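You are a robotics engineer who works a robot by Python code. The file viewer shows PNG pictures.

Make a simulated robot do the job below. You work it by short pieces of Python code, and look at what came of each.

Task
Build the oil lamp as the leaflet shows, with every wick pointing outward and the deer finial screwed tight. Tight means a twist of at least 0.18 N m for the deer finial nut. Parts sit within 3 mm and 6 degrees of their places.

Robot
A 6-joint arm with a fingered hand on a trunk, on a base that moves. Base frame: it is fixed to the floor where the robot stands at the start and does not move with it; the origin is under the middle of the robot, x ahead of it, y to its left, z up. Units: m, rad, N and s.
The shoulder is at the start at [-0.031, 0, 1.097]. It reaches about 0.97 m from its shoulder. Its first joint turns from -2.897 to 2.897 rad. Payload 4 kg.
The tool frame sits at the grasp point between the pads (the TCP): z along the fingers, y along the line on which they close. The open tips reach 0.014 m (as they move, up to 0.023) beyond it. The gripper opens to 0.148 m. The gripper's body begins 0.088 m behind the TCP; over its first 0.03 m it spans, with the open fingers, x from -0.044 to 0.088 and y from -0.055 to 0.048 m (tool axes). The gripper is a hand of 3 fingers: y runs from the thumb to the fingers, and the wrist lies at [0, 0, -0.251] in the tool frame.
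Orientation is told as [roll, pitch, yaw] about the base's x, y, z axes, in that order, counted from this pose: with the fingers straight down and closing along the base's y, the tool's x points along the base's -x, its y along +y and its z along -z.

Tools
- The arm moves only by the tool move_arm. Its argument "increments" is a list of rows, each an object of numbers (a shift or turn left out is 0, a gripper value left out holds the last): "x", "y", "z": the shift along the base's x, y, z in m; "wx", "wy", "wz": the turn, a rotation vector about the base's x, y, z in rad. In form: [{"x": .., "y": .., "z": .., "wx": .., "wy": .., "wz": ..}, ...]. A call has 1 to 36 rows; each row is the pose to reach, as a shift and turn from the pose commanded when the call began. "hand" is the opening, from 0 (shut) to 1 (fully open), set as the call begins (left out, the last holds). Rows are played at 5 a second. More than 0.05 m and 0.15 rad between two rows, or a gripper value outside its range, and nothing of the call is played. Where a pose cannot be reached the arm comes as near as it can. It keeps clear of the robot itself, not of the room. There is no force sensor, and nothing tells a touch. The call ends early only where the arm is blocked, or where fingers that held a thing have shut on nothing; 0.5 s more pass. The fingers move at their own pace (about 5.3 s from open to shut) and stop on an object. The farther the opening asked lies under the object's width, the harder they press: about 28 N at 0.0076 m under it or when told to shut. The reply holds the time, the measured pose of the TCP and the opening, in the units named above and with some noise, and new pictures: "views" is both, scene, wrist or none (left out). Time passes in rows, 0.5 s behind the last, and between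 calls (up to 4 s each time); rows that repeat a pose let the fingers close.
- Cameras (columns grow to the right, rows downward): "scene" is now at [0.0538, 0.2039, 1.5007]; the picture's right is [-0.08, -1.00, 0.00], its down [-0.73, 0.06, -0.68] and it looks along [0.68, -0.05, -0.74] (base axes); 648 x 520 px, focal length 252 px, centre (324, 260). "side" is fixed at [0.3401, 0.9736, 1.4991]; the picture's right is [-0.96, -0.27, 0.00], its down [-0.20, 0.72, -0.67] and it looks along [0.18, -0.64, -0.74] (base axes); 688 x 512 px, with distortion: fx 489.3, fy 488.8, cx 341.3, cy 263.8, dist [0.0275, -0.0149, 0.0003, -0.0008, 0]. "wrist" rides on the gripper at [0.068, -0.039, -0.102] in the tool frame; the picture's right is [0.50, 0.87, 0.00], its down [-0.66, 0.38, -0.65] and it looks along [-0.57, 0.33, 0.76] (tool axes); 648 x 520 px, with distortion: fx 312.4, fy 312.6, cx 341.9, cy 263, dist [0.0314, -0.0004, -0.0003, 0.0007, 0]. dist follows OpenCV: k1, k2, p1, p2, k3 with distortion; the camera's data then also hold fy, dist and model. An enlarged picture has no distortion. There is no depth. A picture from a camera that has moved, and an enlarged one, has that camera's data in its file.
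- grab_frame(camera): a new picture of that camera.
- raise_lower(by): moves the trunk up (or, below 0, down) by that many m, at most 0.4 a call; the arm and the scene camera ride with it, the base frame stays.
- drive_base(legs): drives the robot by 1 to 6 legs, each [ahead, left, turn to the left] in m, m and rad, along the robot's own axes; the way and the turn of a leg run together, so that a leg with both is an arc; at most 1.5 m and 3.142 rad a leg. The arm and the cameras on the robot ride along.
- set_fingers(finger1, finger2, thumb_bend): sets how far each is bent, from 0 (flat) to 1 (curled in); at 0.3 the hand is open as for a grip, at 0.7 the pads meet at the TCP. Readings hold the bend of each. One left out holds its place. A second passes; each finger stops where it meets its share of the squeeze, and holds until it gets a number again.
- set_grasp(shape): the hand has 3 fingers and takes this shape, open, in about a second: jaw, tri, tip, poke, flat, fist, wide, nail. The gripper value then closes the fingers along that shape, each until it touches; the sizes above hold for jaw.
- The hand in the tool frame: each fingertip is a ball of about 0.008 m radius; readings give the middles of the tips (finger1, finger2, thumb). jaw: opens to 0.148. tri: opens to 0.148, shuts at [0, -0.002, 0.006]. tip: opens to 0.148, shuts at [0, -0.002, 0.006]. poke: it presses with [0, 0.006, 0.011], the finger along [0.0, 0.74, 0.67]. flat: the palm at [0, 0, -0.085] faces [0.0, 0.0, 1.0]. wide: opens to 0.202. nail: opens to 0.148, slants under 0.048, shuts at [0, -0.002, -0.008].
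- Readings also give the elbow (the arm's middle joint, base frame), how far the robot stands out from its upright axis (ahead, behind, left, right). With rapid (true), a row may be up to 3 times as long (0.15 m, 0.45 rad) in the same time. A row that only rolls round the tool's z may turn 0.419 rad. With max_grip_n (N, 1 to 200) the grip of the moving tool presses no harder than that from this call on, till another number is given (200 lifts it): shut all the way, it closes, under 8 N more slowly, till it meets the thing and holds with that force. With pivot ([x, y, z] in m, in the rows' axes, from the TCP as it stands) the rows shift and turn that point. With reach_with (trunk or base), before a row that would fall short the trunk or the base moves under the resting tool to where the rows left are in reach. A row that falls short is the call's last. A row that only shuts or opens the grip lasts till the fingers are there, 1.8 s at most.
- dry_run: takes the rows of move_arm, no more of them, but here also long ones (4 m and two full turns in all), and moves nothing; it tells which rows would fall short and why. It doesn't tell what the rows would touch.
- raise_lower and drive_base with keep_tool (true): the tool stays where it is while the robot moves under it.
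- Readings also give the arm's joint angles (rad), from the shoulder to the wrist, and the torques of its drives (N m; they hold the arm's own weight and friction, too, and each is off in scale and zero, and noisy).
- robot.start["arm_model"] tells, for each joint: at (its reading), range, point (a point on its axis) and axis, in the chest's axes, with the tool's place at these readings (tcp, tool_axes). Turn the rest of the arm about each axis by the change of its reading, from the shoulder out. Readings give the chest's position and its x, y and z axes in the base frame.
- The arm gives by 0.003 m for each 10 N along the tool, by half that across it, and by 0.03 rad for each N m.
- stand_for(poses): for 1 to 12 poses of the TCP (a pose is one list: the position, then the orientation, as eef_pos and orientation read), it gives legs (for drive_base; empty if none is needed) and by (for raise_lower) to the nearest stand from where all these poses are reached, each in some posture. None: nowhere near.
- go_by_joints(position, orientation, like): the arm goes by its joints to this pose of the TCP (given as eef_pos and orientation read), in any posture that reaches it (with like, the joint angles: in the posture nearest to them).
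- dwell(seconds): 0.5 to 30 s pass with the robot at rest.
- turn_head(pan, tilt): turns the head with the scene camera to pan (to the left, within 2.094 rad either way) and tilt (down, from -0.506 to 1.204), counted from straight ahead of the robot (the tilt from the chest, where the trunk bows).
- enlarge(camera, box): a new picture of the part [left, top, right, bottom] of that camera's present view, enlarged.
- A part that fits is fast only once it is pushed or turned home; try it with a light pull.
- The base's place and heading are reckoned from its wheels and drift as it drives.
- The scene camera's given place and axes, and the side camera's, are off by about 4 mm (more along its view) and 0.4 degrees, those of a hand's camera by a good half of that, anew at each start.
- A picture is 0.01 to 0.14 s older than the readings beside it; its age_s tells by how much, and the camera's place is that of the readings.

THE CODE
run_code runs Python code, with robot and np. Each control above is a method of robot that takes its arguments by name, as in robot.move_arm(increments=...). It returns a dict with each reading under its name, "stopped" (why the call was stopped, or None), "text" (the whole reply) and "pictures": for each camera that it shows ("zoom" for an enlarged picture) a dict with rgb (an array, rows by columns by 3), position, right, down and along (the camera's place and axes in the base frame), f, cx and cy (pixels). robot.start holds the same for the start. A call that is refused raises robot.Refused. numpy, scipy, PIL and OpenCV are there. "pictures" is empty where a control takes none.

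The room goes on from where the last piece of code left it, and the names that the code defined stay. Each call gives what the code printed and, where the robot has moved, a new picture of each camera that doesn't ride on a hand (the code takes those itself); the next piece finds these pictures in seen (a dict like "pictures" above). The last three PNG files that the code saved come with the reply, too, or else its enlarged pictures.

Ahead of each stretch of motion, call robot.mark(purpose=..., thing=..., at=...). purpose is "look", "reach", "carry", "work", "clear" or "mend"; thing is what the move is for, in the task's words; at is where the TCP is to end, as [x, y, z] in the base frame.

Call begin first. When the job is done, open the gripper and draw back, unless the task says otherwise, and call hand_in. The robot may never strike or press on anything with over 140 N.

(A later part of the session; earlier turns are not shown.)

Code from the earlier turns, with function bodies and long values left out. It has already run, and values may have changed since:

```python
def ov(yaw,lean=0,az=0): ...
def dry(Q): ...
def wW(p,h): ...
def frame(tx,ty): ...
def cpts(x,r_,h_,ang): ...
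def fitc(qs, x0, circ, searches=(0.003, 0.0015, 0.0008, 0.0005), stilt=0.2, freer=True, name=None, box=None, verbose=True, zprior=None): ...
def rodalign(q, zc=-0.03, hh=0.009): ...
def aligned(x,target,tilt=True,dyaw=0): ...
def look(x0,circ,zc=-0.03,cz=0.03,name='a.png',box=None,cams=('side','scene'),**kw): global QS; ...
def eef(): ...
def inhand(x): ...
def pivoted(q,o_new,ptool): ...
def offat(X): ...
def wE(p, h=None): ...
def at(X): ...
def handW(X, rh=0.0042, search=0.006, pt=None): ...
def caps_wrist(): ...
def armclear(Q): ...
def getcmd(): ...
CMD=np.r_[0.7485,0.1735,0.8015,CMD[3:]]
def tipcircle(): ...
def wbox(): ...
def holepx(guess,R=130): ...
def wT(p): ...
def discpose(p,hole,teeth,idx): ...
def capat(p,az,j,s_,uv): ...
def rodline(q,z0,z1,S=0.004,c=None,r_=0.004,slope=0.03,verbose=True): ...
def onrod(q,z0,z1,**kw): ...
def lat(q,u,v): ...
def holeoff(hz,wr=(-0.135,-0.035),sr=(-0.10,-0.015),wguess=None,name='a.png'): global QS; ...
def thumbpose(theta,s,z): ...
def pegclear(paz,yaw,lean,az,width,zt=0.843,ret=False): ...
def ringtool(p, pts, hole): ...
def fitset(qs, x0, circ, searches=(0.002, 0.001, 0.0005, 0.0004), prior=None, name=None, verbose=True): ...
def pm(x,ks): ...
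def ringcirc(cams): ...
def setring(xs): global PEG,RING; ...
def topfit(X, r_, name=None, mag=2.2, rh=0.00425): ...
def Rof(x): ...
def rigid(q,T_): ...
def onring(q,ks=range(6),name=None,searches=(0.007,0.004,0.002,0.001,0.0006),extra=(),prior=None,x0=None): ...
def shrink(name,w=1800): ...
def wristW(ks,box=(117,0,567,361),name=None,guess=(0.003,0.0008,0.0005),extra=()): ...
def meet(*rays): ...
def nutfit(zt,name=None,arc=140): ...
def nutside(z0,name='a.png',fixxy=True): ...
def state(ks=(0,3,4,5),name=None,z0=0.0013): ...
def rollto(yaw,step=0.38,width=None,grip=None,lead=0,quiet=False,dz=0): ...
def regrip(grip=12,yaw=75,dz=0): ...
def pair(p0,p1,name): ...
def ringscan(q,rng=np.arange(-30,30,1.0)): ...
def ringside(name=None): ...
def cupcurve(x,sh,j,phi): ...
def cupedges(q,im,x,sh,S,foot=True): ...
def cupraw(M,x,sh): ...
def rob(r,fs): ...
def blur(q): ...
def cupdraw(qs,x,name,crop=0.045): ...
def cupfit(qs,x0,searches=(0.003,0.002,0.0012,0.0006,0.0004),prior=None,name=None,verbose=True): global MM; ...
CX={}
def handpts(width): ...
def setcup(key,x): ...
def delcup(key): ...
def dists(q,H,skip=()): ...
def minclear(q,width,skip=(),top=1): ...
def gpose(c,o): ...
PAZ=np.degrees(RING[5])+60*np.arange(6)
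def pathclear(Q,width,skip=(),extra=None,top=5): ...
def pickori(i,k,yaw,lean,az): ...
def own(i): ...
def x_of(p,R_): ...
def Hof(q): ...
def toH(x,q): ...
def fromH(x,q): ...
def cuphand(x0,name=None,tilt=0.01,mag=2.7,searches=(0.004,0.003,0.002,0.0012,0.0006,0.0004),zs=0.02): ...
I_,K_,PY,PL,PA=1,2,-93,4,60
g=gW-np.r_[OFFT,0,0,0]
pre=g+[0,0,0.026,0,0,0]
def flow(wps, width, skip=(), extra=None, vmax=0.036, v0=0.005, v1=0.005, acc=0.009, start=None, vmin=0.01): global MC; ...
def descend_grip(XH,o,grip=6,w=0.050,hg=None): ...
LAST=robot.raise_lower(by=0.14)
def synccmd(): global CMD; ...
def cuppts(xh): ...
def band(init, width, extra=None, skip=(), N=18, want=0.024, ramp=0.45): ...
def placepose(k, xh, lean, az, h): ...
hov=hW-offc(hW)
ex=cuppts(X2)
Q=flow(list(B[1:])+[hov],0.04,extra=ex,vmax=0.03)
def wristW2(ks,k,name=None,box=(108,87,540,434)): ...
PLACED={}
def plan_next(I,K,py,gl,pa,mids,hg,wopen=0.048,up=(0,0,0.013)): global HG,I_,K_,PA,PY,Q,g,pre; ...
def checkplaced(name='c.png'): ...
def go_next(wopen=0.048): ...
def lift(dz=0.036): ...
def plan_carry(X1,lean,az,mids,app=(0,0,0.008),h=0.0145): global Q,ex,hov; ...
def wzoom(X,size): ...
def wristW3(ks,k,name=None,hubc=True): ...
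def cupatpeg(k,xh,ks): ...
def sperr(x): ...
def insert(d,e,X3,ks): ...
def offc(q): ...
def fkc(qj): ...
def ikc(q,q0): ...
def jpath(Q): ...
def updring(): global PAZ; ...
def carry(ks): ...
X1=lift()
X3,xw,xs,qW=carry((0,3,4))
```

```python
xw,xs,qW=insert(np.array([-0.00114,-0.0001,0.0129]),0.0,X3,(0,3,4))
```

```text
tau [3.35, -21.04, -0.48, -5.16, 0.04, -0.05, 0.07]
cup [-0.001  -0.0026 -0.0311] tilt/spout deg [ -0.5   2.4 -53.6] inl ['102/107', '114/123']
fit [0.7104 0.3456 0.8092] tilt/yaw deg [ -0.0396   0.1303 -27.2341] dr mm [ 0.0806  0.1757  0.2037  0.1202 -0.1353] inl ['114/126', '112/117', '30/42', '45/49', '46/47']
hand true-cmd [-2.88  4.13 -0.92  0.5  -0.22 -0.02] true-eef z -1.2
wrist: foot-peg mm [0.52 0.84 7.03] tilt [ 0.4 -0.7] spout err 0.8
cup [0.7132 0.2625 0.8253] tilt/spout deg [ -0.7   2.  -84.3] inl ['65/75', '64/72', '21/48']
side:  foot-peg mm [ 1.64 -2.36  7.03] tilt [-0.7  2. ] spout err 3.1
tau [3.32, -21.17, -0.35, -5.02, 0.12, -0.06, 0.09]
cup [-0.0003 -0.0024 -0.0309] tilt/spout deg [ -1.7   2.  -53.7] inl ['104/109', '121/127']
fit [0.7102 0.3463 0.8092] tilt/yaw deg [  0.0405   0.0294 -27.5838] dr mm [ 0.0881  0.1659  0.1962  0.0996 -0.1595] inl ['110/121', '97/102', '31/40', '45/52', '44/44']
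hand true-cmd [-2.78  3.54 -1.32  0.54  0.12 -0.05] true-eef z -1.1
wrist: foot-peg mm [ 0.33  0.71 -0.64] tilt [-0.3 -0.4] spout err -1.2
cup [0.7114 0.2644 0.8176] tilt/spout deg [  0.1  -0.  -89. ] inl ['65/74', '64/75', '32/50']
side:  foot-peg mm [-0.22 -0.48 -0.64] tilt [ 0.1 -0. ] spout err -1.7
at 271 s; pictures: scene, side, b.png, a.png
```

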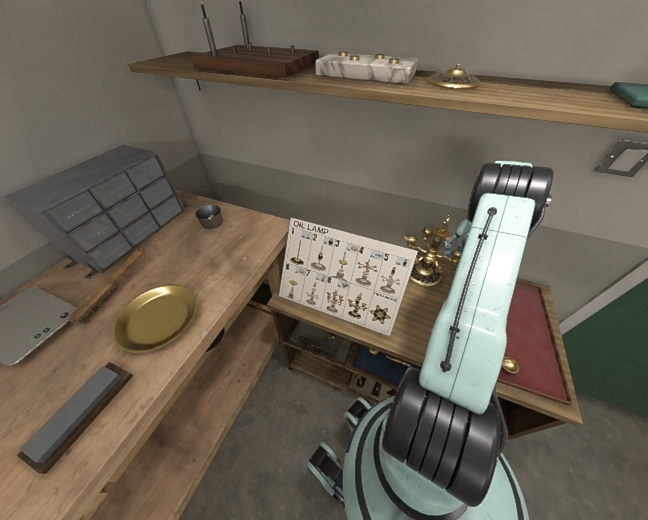

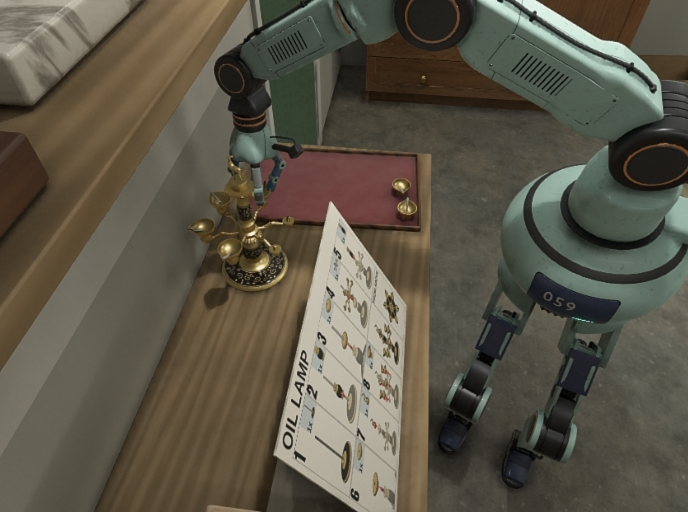

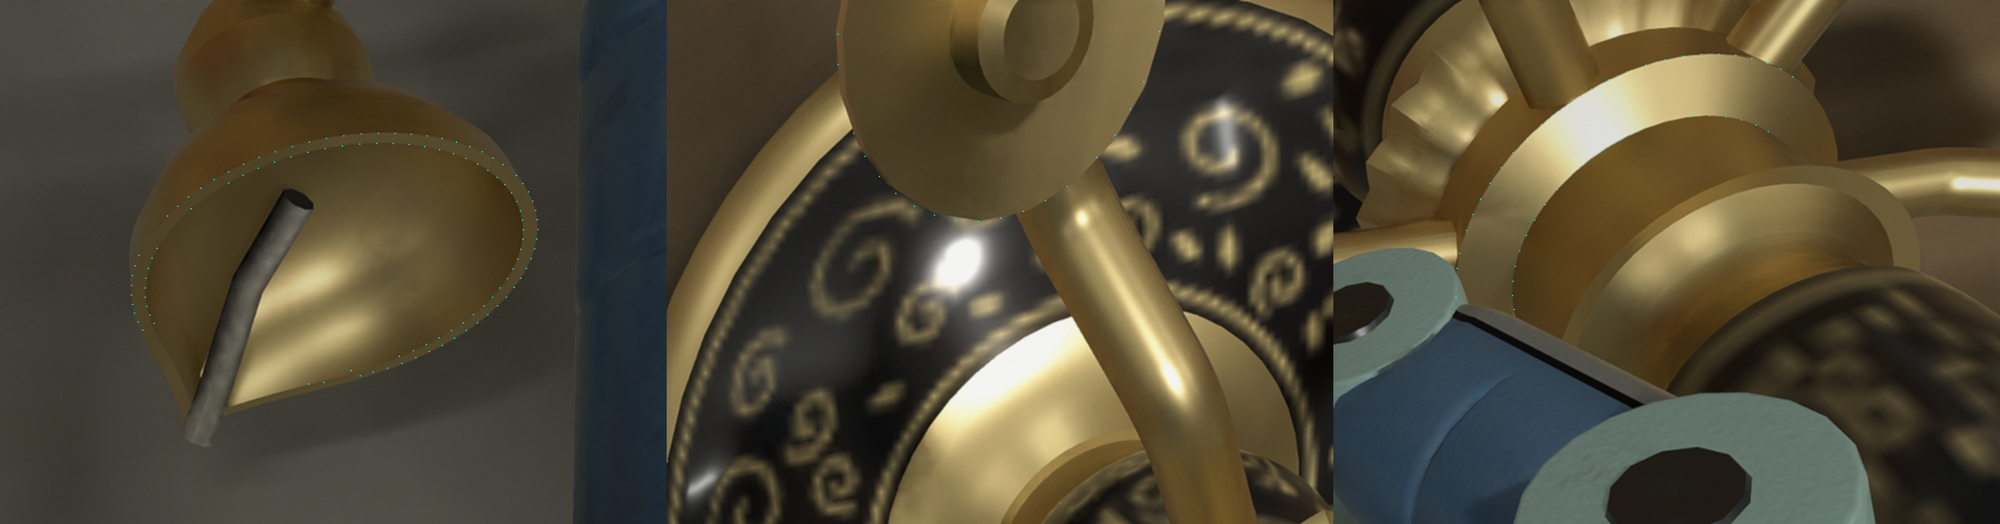

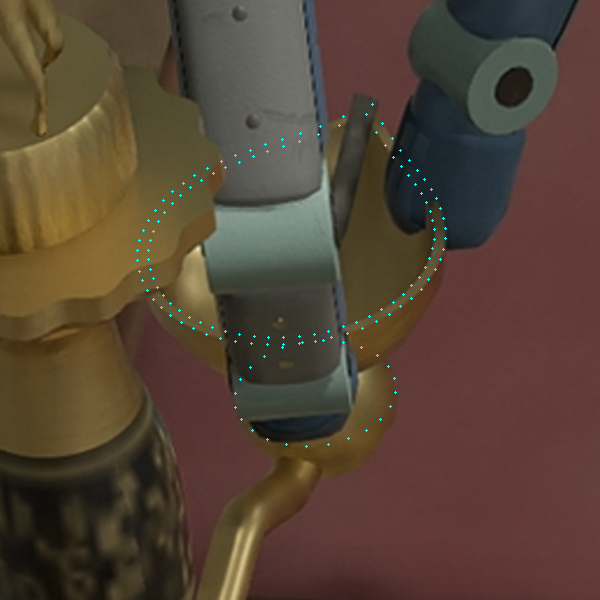

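```python
PLACED[K_]=np.r_[xs[:2],PEG[K_][2],0,0,xs[5]];setcup('k%d'%K_,PLACED[K_])
print({k:(v[:3].round(4),round(np.degrees(v[5]),1)) for k,v in (CX.items() if isinstance(CX,dict) else enumerate(CX))})
HG=0.026
for k,other in [(3,4),(4,3)]:
    setcup('tmp',np.r_[PEG[other],0,0,np.radians(PAZ[other])])
    for yaw,lean,az in ([(-83,3,190),(-83,3,170),(-83,3,150),(-80,3,180),(-86,3,180),(-153,3,130)] if k==3 else [(-93,3,170),(-93,3,190),(-93,3,210),(-96,3,190),(-90,3,190),(-142,3,240)]):
        q=gpose(PEG[k],ov(yaw,lean,az))
        print(k,yaw,lean,az,minclear(q+[0,0,0.0145,0,0,0],0.04,top=4),minclear(q,0.047,top=4))
    delcup('tmp')
for I,K,py,pa in [(5,3,-83,180),(6,4,-93,185)]:
    gW=gpose(CX[I][:3],pickori(I,K,py,3,pa));print(I,gW.round(4),minclear(gW,0.05,skip=own(I),top=3),jpath([gW+[0,0,.1,0,0,0],gW+[0,0,.03,0,0,0],gW]).round(2))
```

```text
{1: (array([0.5882, 0.0554, 0.7081]), np.float64(49.0)), 2: (array([ 0.5342, -0.0353,  0.7083]), np.float64(-22.9)), 3: (array([0.5131, 0.0536, 0.7083]), np.float64(-73.4)), 4: (array([ 0.4541, -0.0475,  0.7084]), np.float64(-53.9)), 5: (array([0.4523, 0.0267, 0.7082]), np.float64(106.1)), 6: (array([0.4231, 0.1073, 0.7082]), np.float64(-81.1))}
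3 -83 3 190 [(7.1, 'plate', 'f2'), (11.6, 'plate2', 'f2'), (17.7, 'slim', 'f2'), (18.3, 'nut', 'f2')] [(8.8, 'plate', 'f2'), (13.5, 'plate2', 'f2'), (16.7, 'slim', 'f2'), (20.0, 'tmp', 'f2')]
3 -83 3 170 [(7.1, 'plate', 'f2'), (11.5, 'plate2', 'f2'), (17.6, 'slim', 'f2'), (18.1, 'nut', 'f2')] [(8.7, 'plate', 'f2'), (13.2, 'plate2', 'f2'), (16.6, 'slim', 'f2'), (20.4, 'nut', 'f2')]
3 -83 3 150 [(6.7, 'plate', 'f2'), (11.1, 'plate2', 'f2'), (17.3, 'slim', 'f2'), (17.7, 'nut', 'f2')] [(8.2, 'plate', 'f2'), (12.7, 'plate2', 'f2'), (16.2, 'slim', 'f2'), (19.8, 'nut', 'f2')]
3 -80 3 180 [(5.0, 'plate', 'f2'), (9.3, 'plate2', 'f2'), (15.4, 'slim', 'f2'), (16.1, 'nut', 'f2')] [(6.8, 'plate', 'f2'), (11.2, 'plate2', 'f2'), (14.2, 'slim', 'f2'), (18.6, 'nut', 'f2')]
3 -86 3 180 [(9.4, 'plate', 'f2'), (14.0, 'plate2', 'f2'), (20.1, 'slim', 'f2'), (20.5, 'nut', 'f2')] [(10.9, 'plate', 'f2'), (15.7, 'plate2', 'f2'), (18.2, 'tmp', 'f2'), (19.1, 'k2', 'f1')]
3 -153 3 130 [(6.4, 'plate', 'f1'), (10.8, 'plate2', 'f1'), (16.9, 'slim', 'f1'), (17.5, 'nut', 'f1')] [(8.0, 'plate', 'f1'), (12.5, 'plate2', 'f1'), (15.8, 'slim', 'f1'), (19.8, 'nut', 'f1')]
4 -93 3 170 [(6.1, 'plate', 'f1'), (10.6, 'plate2', 'f1'), (16.7, 'slim', 'f1'), (17.4, 'nut', 'f1')] [(7.9, 'plate', 'f1'), (12.5, 'plate2', 'f1'), (15.7, 'slim', 'f1'), (19.7, 'nut', 'f1')]
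4 -93 3 190 [(6.2, 'plate', 'f1'), (10.6, 'plate2', 'f1'), (16.7, 'slim', 'f1'), (17.3, 'nut', 'f1')] [(7.9, 'plate', 'f1'), (12.3, 'plate2', 'f1'), (15.6, 'slim', 'f1'), (19.6, 'nut', 'f1')]
4 -93 3 210 [(5.9, 'plate', 'f1'), (10.2, 'plate2', 'f1'), (16.4, 'slim', 'f1'), (16.9, 'nut', 'f1')] [(7.5, 'plate', 'f1'), (11.9, 'plate2', 'f1'), (15.3, 'slim', 'f1'), (19.2, 'nut', 'f1')]
4 -96 3 190 [(4.2, 'plate', 'f1'), (8.3, 'plate2', 'f1'), (14.4, 'slim', 'f1'), (15.3, 'nut', 'f1')] [(5.9, 'plate', 'f1'), (10.2, 'plate2', 'f1'), (13.2, 'slim', 'f1'), (17.7, 'nut', 'f1')]
4 -90 3 190 [(8.4, 'plate', 'f1'), (13.0, 'plate2', 'f1'), (19.1, 'slim', 'f1'), (19.5, 'nut', 'f1')] [(9.9, 'plate', 'f1'), (14.6, 'plate2', 'f1'), (18.2, 'slim', 'f1'), (19.3, 'tmp', 'f1')]
4 -142 3 240 [(6.5, 'plate', 'f1'), (10.9, 'plate2', 'f1'), (14.1, 'deer', 'cam'), (17.0, 'slim', 'f1')] [(8.1, 'plate', 'f1'), (12.3, 'deer', 'cam'), (12.7, 'plate2', 'f1'), (16.0, 'slim', 'f1')]
5 [   0.4521    0.0269    0.7402 -129.5713   -2.0624    2.1787] [(12.4, 'c6w', 'th'), (16.0, 'floor', 'th'), (23.7, 'c6', 'th')] [[ 1.86  0.64  0.    2.06  0.32  0.46 -0.13]
 [ 1.84  0.8   0.    2.05  0.46  0.32 -0.26]
 [ 1.83  0.88  0.    2.03  0.55  0.27 -0.34]]
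6 [  0.423    0.107    0.7402 -26.71    -0.9623  -2.8415] [(16.0, 'floor', 'th'), (27.1, 'c5w', 'th'), (33.3, 'c5', 'th')] [[ 1.77  0.55  0.    2.23  0.5   0.45 -2.  ]
 [ 1.74  0.73  0.    2.21  0.75  0.31 -2.24]
 [ 1.72  0.81  0.    2.19  0.91  0.27 -2.4 ]]
at 271 s; pictures: none, as the robot has not moved
```

```python
plan_next(6,4,-92,3.0,172,[(0.67,0.21,0.88),(0.52,0.135,0.835)],0.026,wopen=0.047,up=(0,-0.001,0.014));print(MC);print(jpath(list(Q)+[g]).round(2))
```

```text
grasp [  0.4232   0.1033   0.7399 -25.71    -1.5769  -2.5522] [(16.0, 'floor', 'th')]
[[  0.716   0.261   0.864 -35.473]
 [  0.675   0.249   0.882 -33.609]
 [  0.636   0.235   0.888 -32.056]
 [  0.601   0.218   0.884 -30.773]
 [  0.567   0.2     0.873 -29.676]
 [  0.535   0.18    0.856 -28.704]
 [  0.503   0.159   0.836 -27.811]
 [  0.471   0.137   0.814 -26.963]
 [  0.439   0.115   0.789 -26.129]]
clear mm: [('k5', (-1.9, 'th', 0)), ('k5w', (1.2, 'th', 2)), ('plate', (2.5, 'f1', 3)), ('plate2', (6.6, 'f1', 4)), ('slim', (11.9, 'f1', 0)), ('k5f', (12.3, 'th', 0))]
rows 16
forearm-shelf (np.float64(0.0275), 3, np.float64(0.2)) forearm-leaflet (np.float64(0.1979), 7, np.float64(0.0)) last reach 0.359
dry: every row is in reach
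[(-1.2, 'k5'), (3.0, 'plate'), (6.7, 'plate'), (12.6, 'k5'), (17.4, 'k5w'), (30.5, 'k5'), (52.5, 'k5'), (74.6, 'k5'), (100.5, 'k5'), (123.9, 'dish4'), (93.9, 'c6'), (66.7, 'c6'), (44.3, 'c6w'), (28.8, 'c6w'), (19.5, 'c6w'), (11.2, 'c6w')]
-1.9
[[ 1.35  0.96  0.    1.14  0.25  1.02 -1.1 ]
 [ 1.36  0.95  0.    1.14  0.25  1.03 -1.1 ]
 [ 1.36  0.92  0.    1.19  0.25  1.01 -1.12]
 [ 1.37  0.87  0.    1.27  0.25  0.98 -1.15]
 [ 1.38  0.81  0.    1.37  0.26  0.94 -1.19]
 [ 1.4   0.74  0.    1.49  0.27  0.89 -1.24]
 [ 1.43  0.68  0.    1.63  0.29  0.82 -1.32]
 [ 1.46  0.63  0.    1.76  0.31  0.75 -1.41]
 [ 1.5   0.61  0.    1.87  0.34  0.68 -1.5 ]
 [ 1.54  0.6   0.    1.96  0.38  0.6  -1.6 ]
 [ 1.58  0.61  0.    2.04  0.43  0.53 -1.72]
 [ 1.63  0.63  0.    2.11  0.5   0.45 -1.86]
 [ 1.68  0.66  0.    2.16  0.59  0.39 -2.02]
 [ 1.73  0.69  0.    2.2   0.68  0.34 -2.17]
 [ 1.75  0.72  0.    2.21  0.76  0.31 -2.28]
 [ 1.74  0.75  0.    2.21  0.81  0.29 -2.32]
 [ 1.73  0.82  0.    2.19  0.96  0.26 -2.46]]
at 271 s; pictures: scene, side
```

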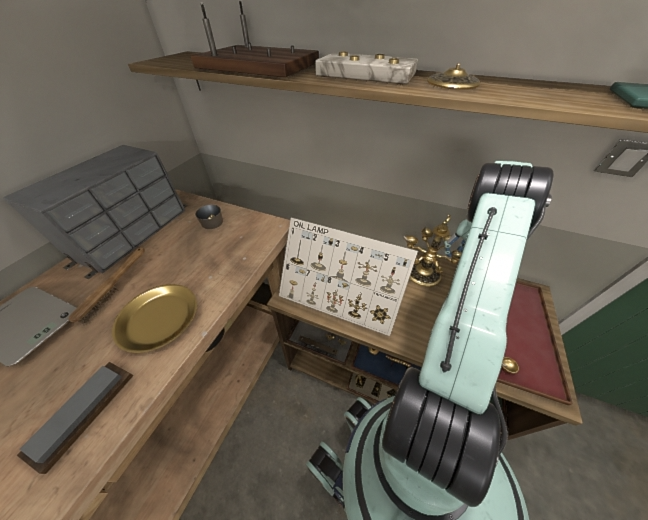

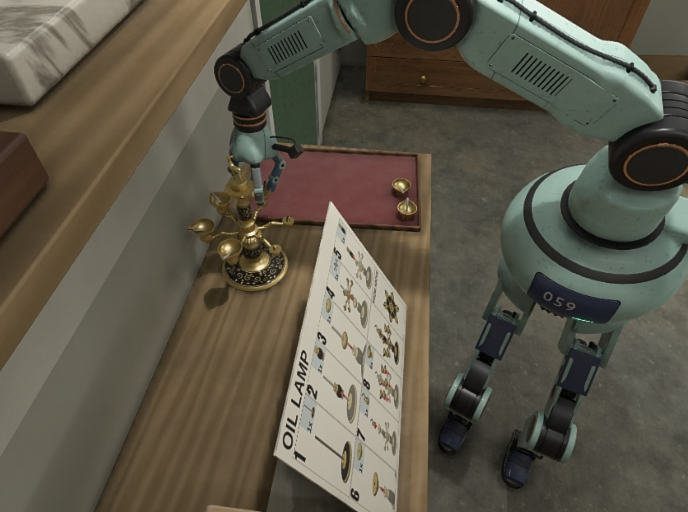

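```python
def plan_next(I,K,py,gl,pa,mids,hg,wopen=0.048,up=(0,0,0.013),dyaw=0):
    global I_,K_,PY,PA,HG,g,pre,Q
    I_,K_,PY,PA,HG=I,K,py,pa,hg
    gW=gpose(CX[I][:3],pickori(I,K,py,gl,pa));g=gW-offc(gW);pre=g+[0,0,0.025,0,0,0];print('grasp',g,minclear(gW,0.05,skip=own(I)))
    S=CMD+np.r_[up,dyaw,0,0];E=pre+[0,0,0.012,0,0,0];L=np.r_[0,np.cumsum(np.linalg.norm(np.diff(np.array([S[:3]]+list(mids)+[E[:3]]),axis=0),axis=1))]
    init=[S]+[np.r_[m,S[3:]+(E[3:]-S[3:])*l/L[-1]] for m,l in zip(mids,L[1:])]+[E]
    B=band(init,wopen);print(B[::2,:4].round(3));Q=flow(list(B)+[pre],wopen,vmin=0.008);dry(Q);print([minclear(q+offc(q),wopen)[0][:2] for q in Q])
plan_next(6,4,-92,3.0,172,[(0.67,0.21,0.88),(0.52,0.135,0.835)],0.026,wopen=0.047,up=(0,-0.0012,0.014),dyaw=1.5)
assert min(minclear(q+offc(q),0.047,skip=('k5','k5w'))[0][0] for q in Q)>3.5
XH=go_next(0.047)
```

```text
grasp [  0.4232   0.1033   0.7399 -25.71    -1.5769  -2.5522] [(16.0, 'floor', 'th')]
[[  0.716   0.261   0.864 -33.973]
 [  0.675   0.248   0.882 -32.387]
 [  0.636   0.233   0.888 -31.066]
 [  0.601   0.216   0.884 -29.978]
 [  0.567   0.197   0.873 -29.049]
 [  0.535   0.178   0.856 -28.228]
 [  0.503   0.157   0.836 -27.476]
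 [  0.471   0.136   0.814 -26.763]
 [  0.439   0.114   0.789 -26.062]]
clear mm: [('k5', (-1.9, 'th', 0)), ('k5w', (0.7, 'th', 3)), ('plate', (3.4, 'f1', 3)), ('plate2', (7.9, 'f1', 4)), ('slim', (11.9, 'f1', 0)), ('k5f', (12.3, 'th', 0))]
rows 16
forearm-shelf (np.float64(0.0276), 3, np.float64(0.2)) forearm-leaflet (np.float64(0.1987), 0, np.float64(0.1)) last reach 0.359
dry: every row is in reach
[(-1.2, 'k5'), (2.3, 'k5w'), (8.3, 'k5'), (13.3, 'k5'), (17.6, 'k5w'), (31.6, 'k5'), (53.8, 'k5'), (76.0, 'k5'), (101.9, 'k5'), (123.4, 'c6'), (93.2, 'c6'), (66.3, 'c6'), (43.9, 'c6w'), (28.7, 'c6w'), (19.4, 'c6w'), (11.2, 'c6w')]
t 275.7 stopped None | eef [0.4231, 0.1016, 0.7632] [0.052, -0.004, -0.451] w 0.0469 bend [0.57, 0.57, 0.57] 
 tips [[0.027, 0.016, 0.0062], [-0.0281, 0.0154, 0.0055], [0.0008, -0.0321, 0.0054]] 
 q [1.745, 0.752, 0.0, 2.203, 0.803, 0.297, -2.316] tau [2.76, -15.03, -0.34, -2.09, -0.08, -0.11, 0.06] chest [0.0614, 0.2297, 1.0923]
 cmd [  0.4232   0.1033   0.7649 -25.71    -1.5769  -2.5522] cam-cmd [-0.     -0.0013 -0.0027] [-0.1662  0.192  -0.0944]
peg 2 off mm [ 0.5 -0.3 -0. ] tilt [-0.1  0.1] spout err -1.3 ['130/140', '133/140', '11/49']
peg 1 off mm [ 0.2 -0.9 -0. ] tilt [-0.2  0. ] spout err 0.9 ['125/139', '104/140', '14/43']
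peg 0 off mm [-0.4 -0.4 -0. ] tilt [ 0.  -0.1] spout err -0.7 ['117/131', '84/134', '10/37']
peg 5 off mm [-0.5  0.2 -0. ] tilt [0.1 0.1] spout err -2.1 ['109/116', '74/113', '11/43']
cup [-0.002  -0.0002 -0.0552] tilt/spout deg [  0.    2.7 -55.5] inl ['127/131', '137/137']
vs expected mm [-1.6803  2.4818  1.7876]
at 276 s; pictures: scene, side, c.png
```

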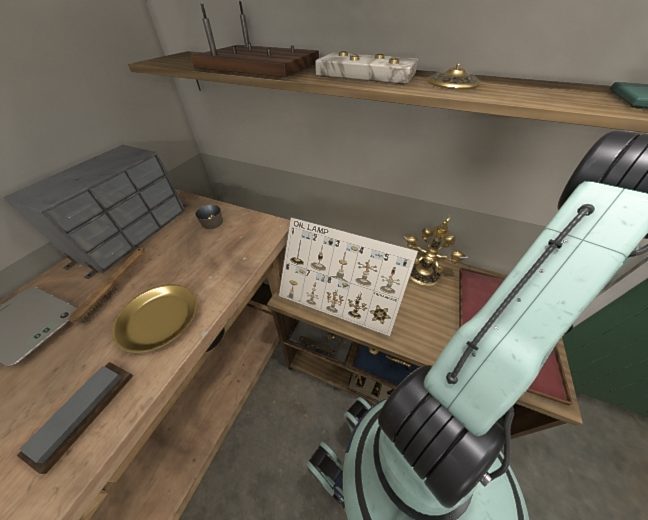

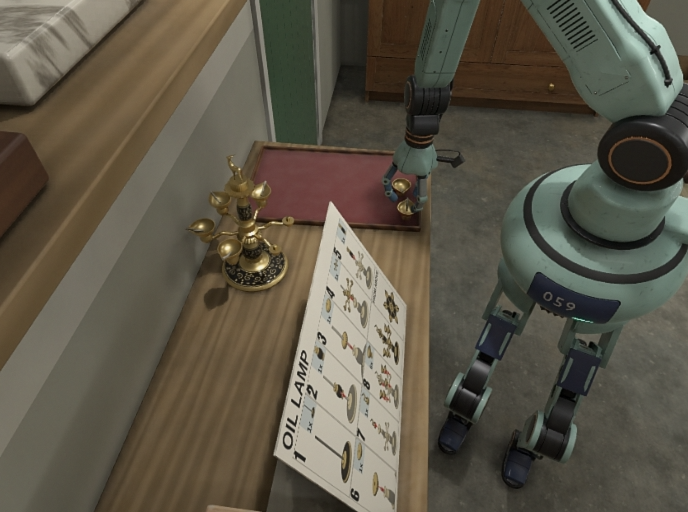

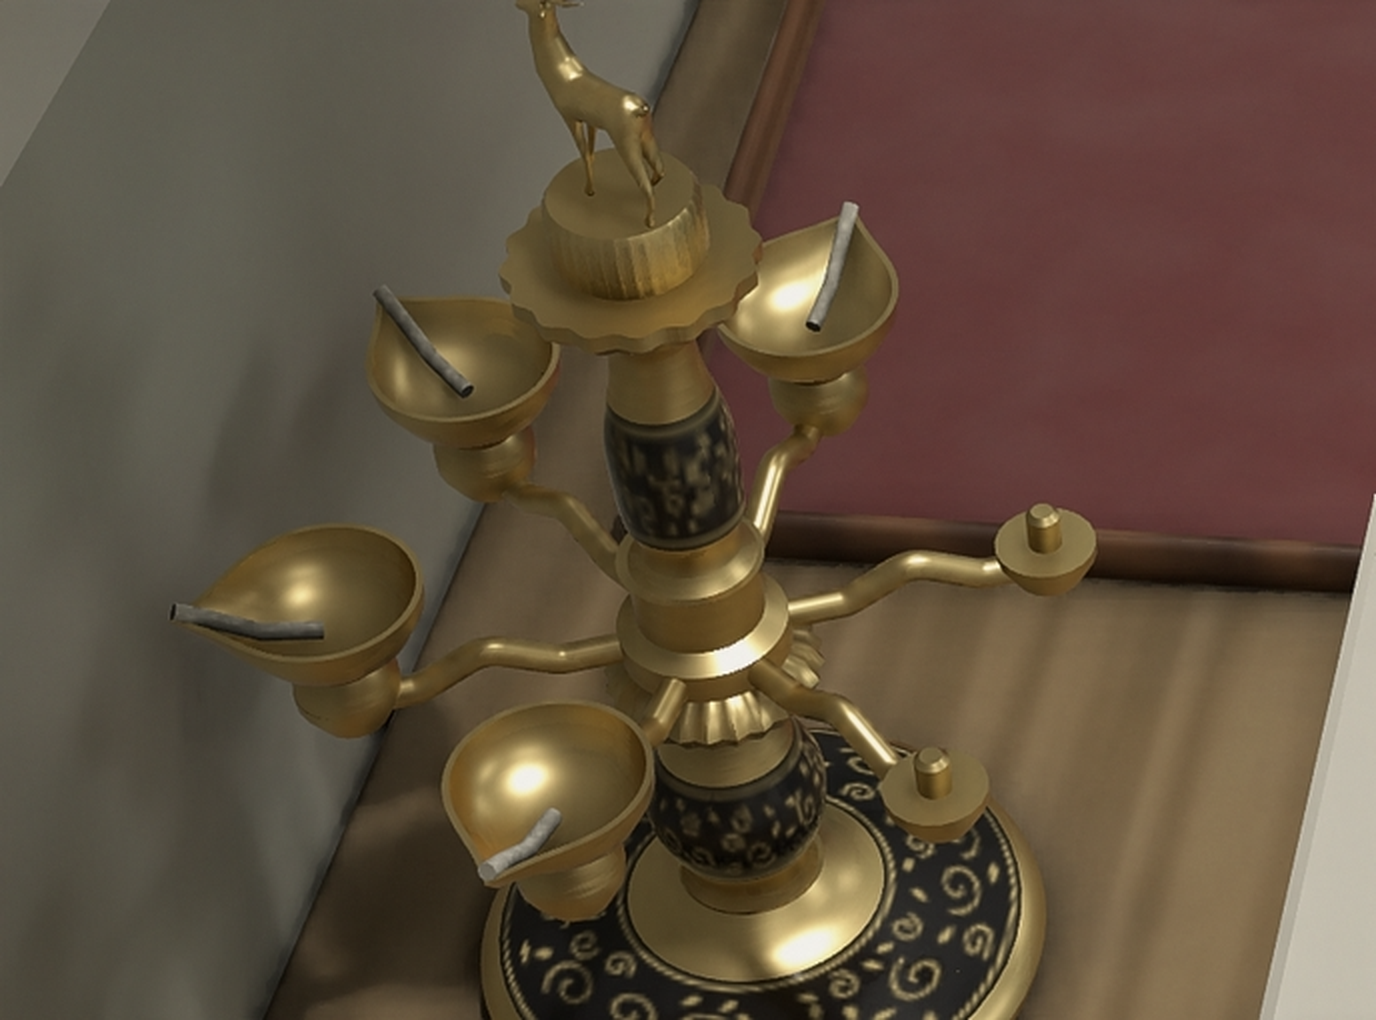

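```python
XG=descend_grip(XH,g[3:])
assert abs(XG[2]+0.031)<0.004 and 0.036<LAST.get('gripper_width',LAST.get('opening',0.039))<0.3, LAST.keys()
X1=lift();updring();print(X1,PAZ)
```

```text
cup [ 0.0013 -0.0029 -0.033 ] tilt/spout deg [  0.    2.6 -55.5] inl ['139/140', '140/140']
grip centre error mm [ 1.3459 -1.726  -0.9834] tau [2.82, -15.07, -0.3, -2.18, 0.06, -0.06, -0.04]
t 277.9 stopped None | eef [0.4226, 0.1068, 0.7402] [0.052, -0.004, -0.451] w 0.0398 bend [0.6, 0.6, 0.59] 
 tips [[0.0229, 0.013, 0.0059], [-0.0237, 0.0138, 0.0057], [-0.0002, -0.0268, 0.0049]] 
 q [1.726, 0.808, 0.0, 2.197, 0.951, 0.262, -2.45] tau [2.93, -14.64, -0.47, -2.3, 0.0, -0.04, 0.05] chest [0.0613, 0.2297, 1.0923]
 cmd [  0.4227   0.1062   0.7408 -25.71    -1.5769  -2.5522] cam-cmd [ 0.     -0.0001 -0.0015] [-0.1013  0.1686  0.021 ]
tip circle [-0.0006  0.0001  0.0269] z [0.0059 0.0057 0.0049]
cup [-0.0008 -0.0021 -0.0324] tilt/spout deg [  0.2   2.8 -58.6] inl ['101/111', '118/122']
t 279.1 stopped None | eef [0.4238, 0.1064, 0.776] [0.052, -0.006, -0.451] w 0.0402 bend [0.6, 0.6, 0.59] 
 tips [[0.0229, 0.013, 0.0059], [-0.024, 0.0136, 0.0045], [-0.0002, -0.0268, 0.0049]] 
 q [1.742, 0.712, 0.0, 2.217, 0.75, 0.312, -2.258] tau [2.72, -13.78, -0.21, -2.74, -0.06, 0.02, 0.06] chest [0.0613, 0.2297, 1.0923]
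 cmd [  0.4227   0.1062   0.7768 -25.71    -1.5769  -2.5522] cam-cmd [-0.     -0.0002 -0.0008] [-0.1289  0.1471 -0.0713]
tip circle [-0.0007  0.0001  0.0269] z [0.0059 0.0045 0.0049]
cup [-0.0008 -0.0021 -0.0324] tilt/spout deg [  0.2   2.9 -58.7] inl ['103/111', '114/122']
fit [0.7078 0.3463 0.8078] tilt/yaw deg [  0.0953   0.0724 -27.7885] dr mm [0.1072] inl ['66/77', '73/76']
[-0.0008 -0.0021 -0.0324  0.0036  0.0512 -1.0238] [-27.7885  32.2115  92.2115 152.2115 212.2115 272.2115]
at 279 s; pictures: scene, side, a.png
```

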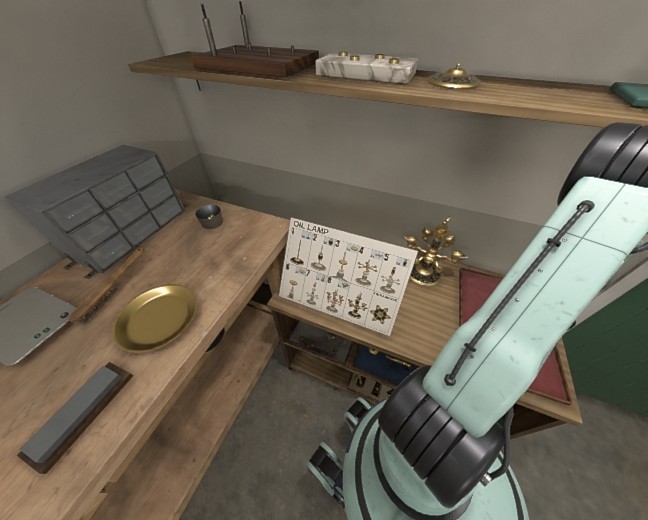

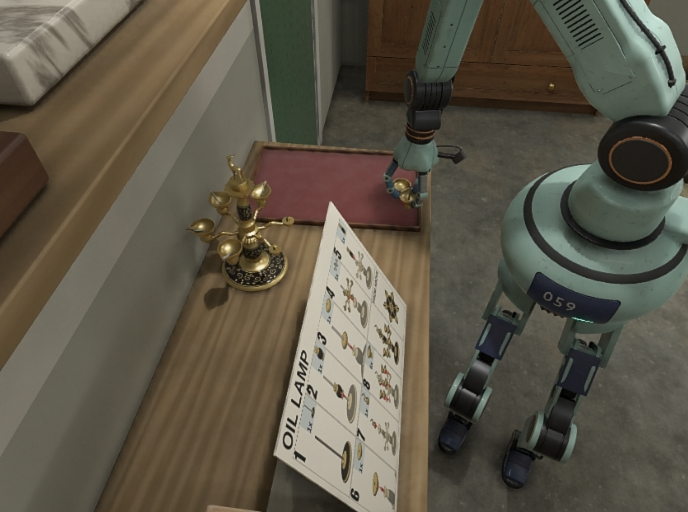

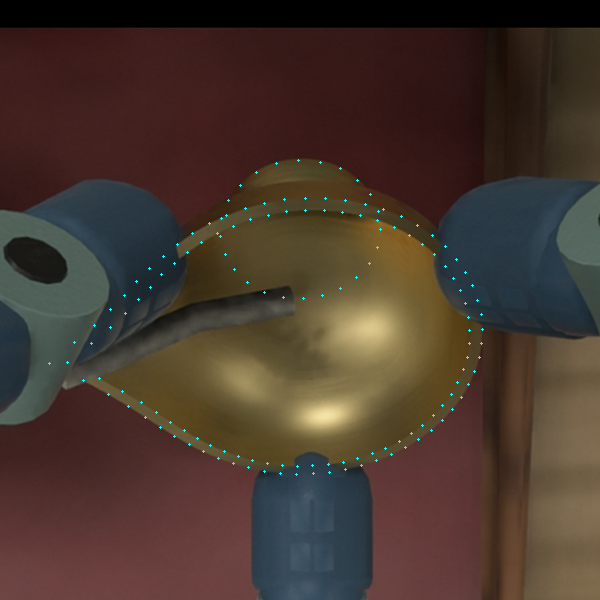

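```python
plan_carry(X1,2.9,178,[(0.5,0.17,0.84),(0.59,0.255,0.878)],app=(-0.002,-0.001,0.007));print(MC);print(jpath(Q).round(2))
```

```text
cup tilt at peg [ 0.  -0.1]
[  0.6418   0.299    0.866  -89.1307  -2.8982   0.1012] [(8.5, 'plate', 'f1'), (13.2, 'plate2', 'f1'), (19.3, 'slim', 'f1'), (19.6, 'nut', 'f1')] [(10.1, 'plate', 'f1'), (14.9, 'plate2', 'f1'), (18.5, 'slim', 'f1'), (19.0, 'k5', 'f2')]
[[  0.434   0.116   0.785 -29.17 ]
 [  0.456   0.135   0.801 -35.965]
 [  0.478   0.153   0.817 -42.64 ]
 [  0.499   0.172   0.831 -49.24 ]
 [  0.521   0.191   0.845 -55.801]
 [  0.543   0.21    0.857 -62.353]
 [  0.565   0.23    0.867 -68.926]
 [  0.589   0.251   0.873 -75.552]
 [  0.613   0.273   0.876 -82.27 ]
 [  0.64    0.298   0.873 -89.131]]
clear mm: [('peg4', (7.1, 'part', 119)), ('plate', (8.0, 'f1', 118)), ('plate2', (13.3, 'f1', 119)), ('dish4', (16.1, 'part', 119)), ('slim', (19.5, 'f1', 119)), ('nut', (19.6, 'f1', 119))]
rows 14
forearm-shelf (np.float64(0.0446), 12, np.float64(0.18)) forearm-leaflet (np.float64(0.144), 13, np.float64(0.0)) last reach 0.543
dry: every row is in reach
[(43.6, 'c5w'), (50.6, 'c5w'), (64.1, 'c5w'), (85.5, 'c5w'), (101.6, 'floor'), (115.1, 'floor'), (99.6, 'leaflet'), (76.1, 'leaflet'), (53.8, 'leaflet'), (33.1, 'leaflet'), (22.5, 'leaflet'), (18.4, 'plate'), (8.2, 'plate'), (8.5, 'plate')]
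7.1
[[ 1.73  0.7   0.    2.21  0.73  0.32 -2.19]
 [ 1.7   0.68  0.    2.2   0.68  0.34 -2.06]
 [ 1.66  0.66  0.    2.18  0.62  0.37 -1.88]
 [ 1.62  0.63  0.    2.14  0.54  0.4  -1.65]
 [ 1.57  0.61  0.    2.1   0.47  0.45 -1.42]
 [ 1.52  0.59  0.    2.04  0.41  0.5  -1.19]
 [ 1.47  0.58  0.    1.98  0.36  0.55 -0.98]
 [ 1.43  0.59  0.    1.91  0.32  0.6  -0.78]
 [ 1.39  0.6   0.    1.83  0.29  0.65 -0.59]
 [ 1.34  0.63  0.    1.75  0.26  0.7  -0.41]
 [ 1.31  0.66  0.    1.67  0.24  0.73 -0.26]
 [ 1.29  0.69  0.    1.62  0.22  0.76 -0.16]
 [ 1.27  0.71  0.    1.58  0.22  0.77 -0.1 ]
 [ 1.27  0.72  0.    1.57  0.22  0.76 -0.1 ]]
at 279 s; pictures: scene, side
```

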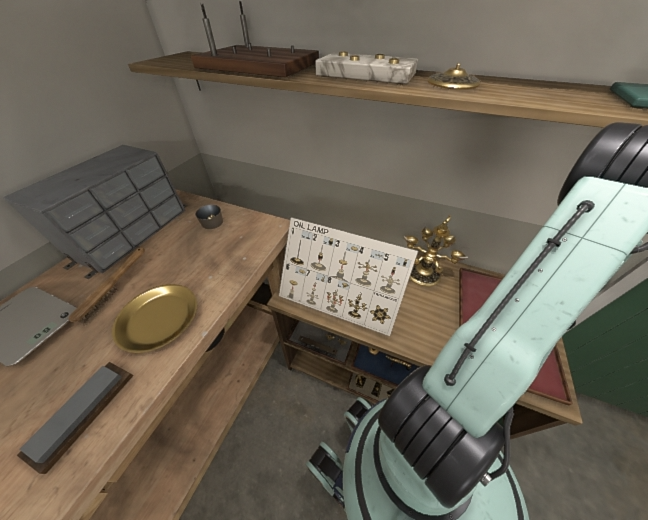

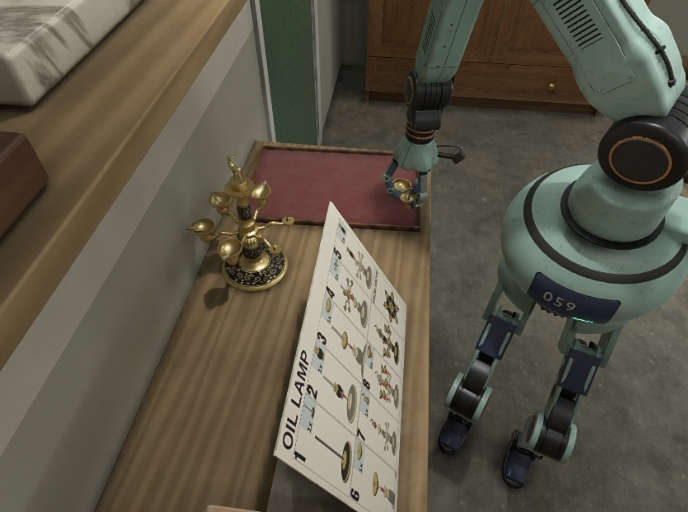

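```python
def clr(q,width,key,extra=None):
    H,nm=handpts(width)
    if extra is not None: H=np.vstack([H,extra])
    D,ks=dists(np.array(q,float),H,());return round(float(D[:,list(ks).index(key)].min())*1e3,1)
o=lambda t:CMD[3:]+(hov[3:]-CMD[3:])*t
wps=[np.r_[0.49,0.135,0.825,o(0.32)],np.r_[0.56,0.18,0.862,o(0.66)],np.r_[0.61,0.24,0.878,o(0.93)],hov+[-0.002,-0.002,0.007,0,0,0],hov]
Q=flow(wps,0.04,extra=ex,vmax=0.032,v1=0.003,acc=0.007,vmin=0.008);dry(Q)
print([clr(q+offc(q),0.04,'leaflet') for q in Q]);print([min(clr(q+offc(q),0.04,'k5',ex),clr(q+offc(q),0.04,'k5w',ex)) for q in Q]);print(Q.round(3))
```

```text
clear mm: [('peg4', (7.0, 'part', 119)), ('plate', (8.1, 'f1', 118)), ('plate2', (13.4, 'f1', 119)), ('dish4', (16.0, 'part', 119)), ('slim', (19.6, 'f1', 119)), ('nut', (19.7, 'f1', 119))]
rows 14
forearm-shelf (np.float64(0.0447), 12, np.float64(0.18)) forearm-leaflet (np.float64(0.144), 13, np.float64(0.0)) last reach 0.543
dry: every row is in reach
[192.3, 188.4, 182.2, 173.5, 163.4, 144.3, 121.3, 96.4, 70.3, 46.6, 34.0, 33.0, 36.8, 36.7]
[243.5, 233.3, 218.4, 199.2, 178.3, 156.8, 129.5, 100.9, 77.8, 60.5, 47.8, 39.5, 33.2, 27.9]
[[  0.429   0.108   0.782 -27.608  -1.616  -2.473]
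 [  0.441   0.113   0.791 -31.085  -1.689  -2.327]
 [  0.458   0.12    0.803 -36.183  -1.795  -2.114]
 [  0.48    0.13    0.819 -42.968  -1.936  -1.83 ]
 [  0.505   0.143   0.834 -50.496  -2.093  -1.515]
 [  0.529   0.157   0.848 -57.966  -2.249  -1.203]
 [  0.553   0.175   0.859 -65.456  -2.405  -0.889]
 [  0.575   0.195   0.868 -73.072  -2.564  -0.571]
 [  0.595   0.219   0.875 -80.43   -2.717  -0.263]
 [  0.613   0.245   0.878 -85.232  -2.817  -0.062]
 [  0.625   0.269   0.877 -87.472  -2.864   0.032]
 [  0.634   0.287   0.875 -88.724  -2.89    0.084]
 [  0.64    0.298   0.872 -89.131  -2.898   0.101]
 [  0.642   0.299   0.866 -89.131  -2.898   0.101]]
at 279 s; pictures: scene, side
```

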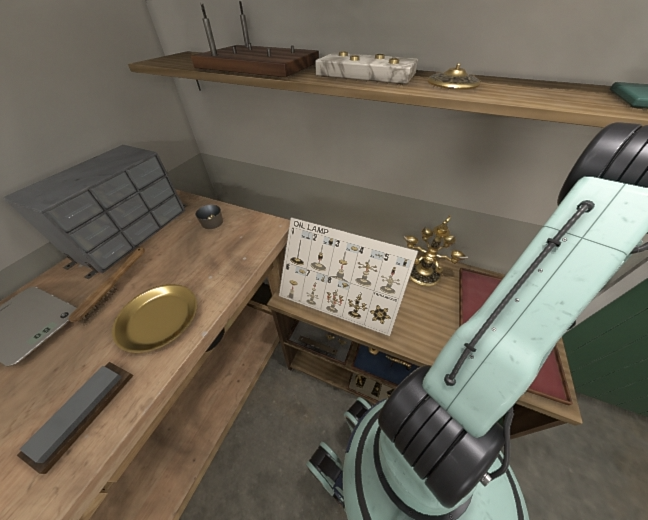

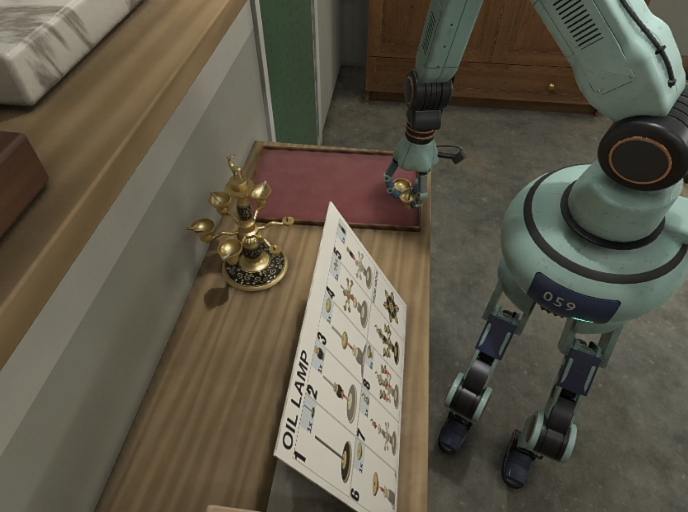

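```python
X3,xw,xs,qW=carry((5,3))
```

```text
t 282.4 stopped None | eef [0.6434, 0.3005, 0.8658] [0.054, -0.001, -1.552] w 0.0404 bend [0.6, 0.6, 0.59] 
 tips [[0.0229, 0.013, 0.0059], [-0.0236, 0.0132, 0.0045], [-0.0002, -0.0268, 0.0049]] 
 q [1.267, 0.719, 0.0, 1.571, 0.218, 0.759, -0.105] tau [3.27, -18.68, -0.24, -4.59, 0.07, -0.14, 0.02] chest [0.0613, 0.2297, 1.0923]
 cmd [  0.6418   0.299    0.866  -89.1307  -2.8982   0.1012] cam-cmd [-0.0004  0.0015 -0.0015] [ 0.2172 -0.2032 -0.0962]
tip circle [-0.0004 -0.0001  0.0267] z [0.0059 0.0045 0.0049]
cup [-0.0008 -0.0023 -0.0322] tilt/spout deg [  0.3   2.8 -59.4] inl ['105/109', '112/115']
fit [0.71   0.3474 0.8103] tilt/yaw deg [  0.0845   0.0045 -27.9004] dr mm [ 0.4786 -0.5221  1.0594  0.0625 -0.1192] inl ['73/107', '67/99', '23/42', '44/47', '38/39']
hand true-cmd [-0.93  3.22 -2.37  0.68 -0.19 -0.06] true-eef z -2.2
wrist: foot-peg mm [ 1.36  0.11 12.94] tilt [-0.3 -0.2] spout err -0.0
cup [0.6398 0.3012 0.8313] tilt/spout deg [   0.1   -0.2 -147.7] inl ['99/110', '109/114', '28/50']
side:  foot-peg mm [ 0.93 -1.62 12.94] tilt [ 0.1 -0.2] spout err 0.1
at 282 s; pictures: scene, side, b.png, a.png, c.png
```

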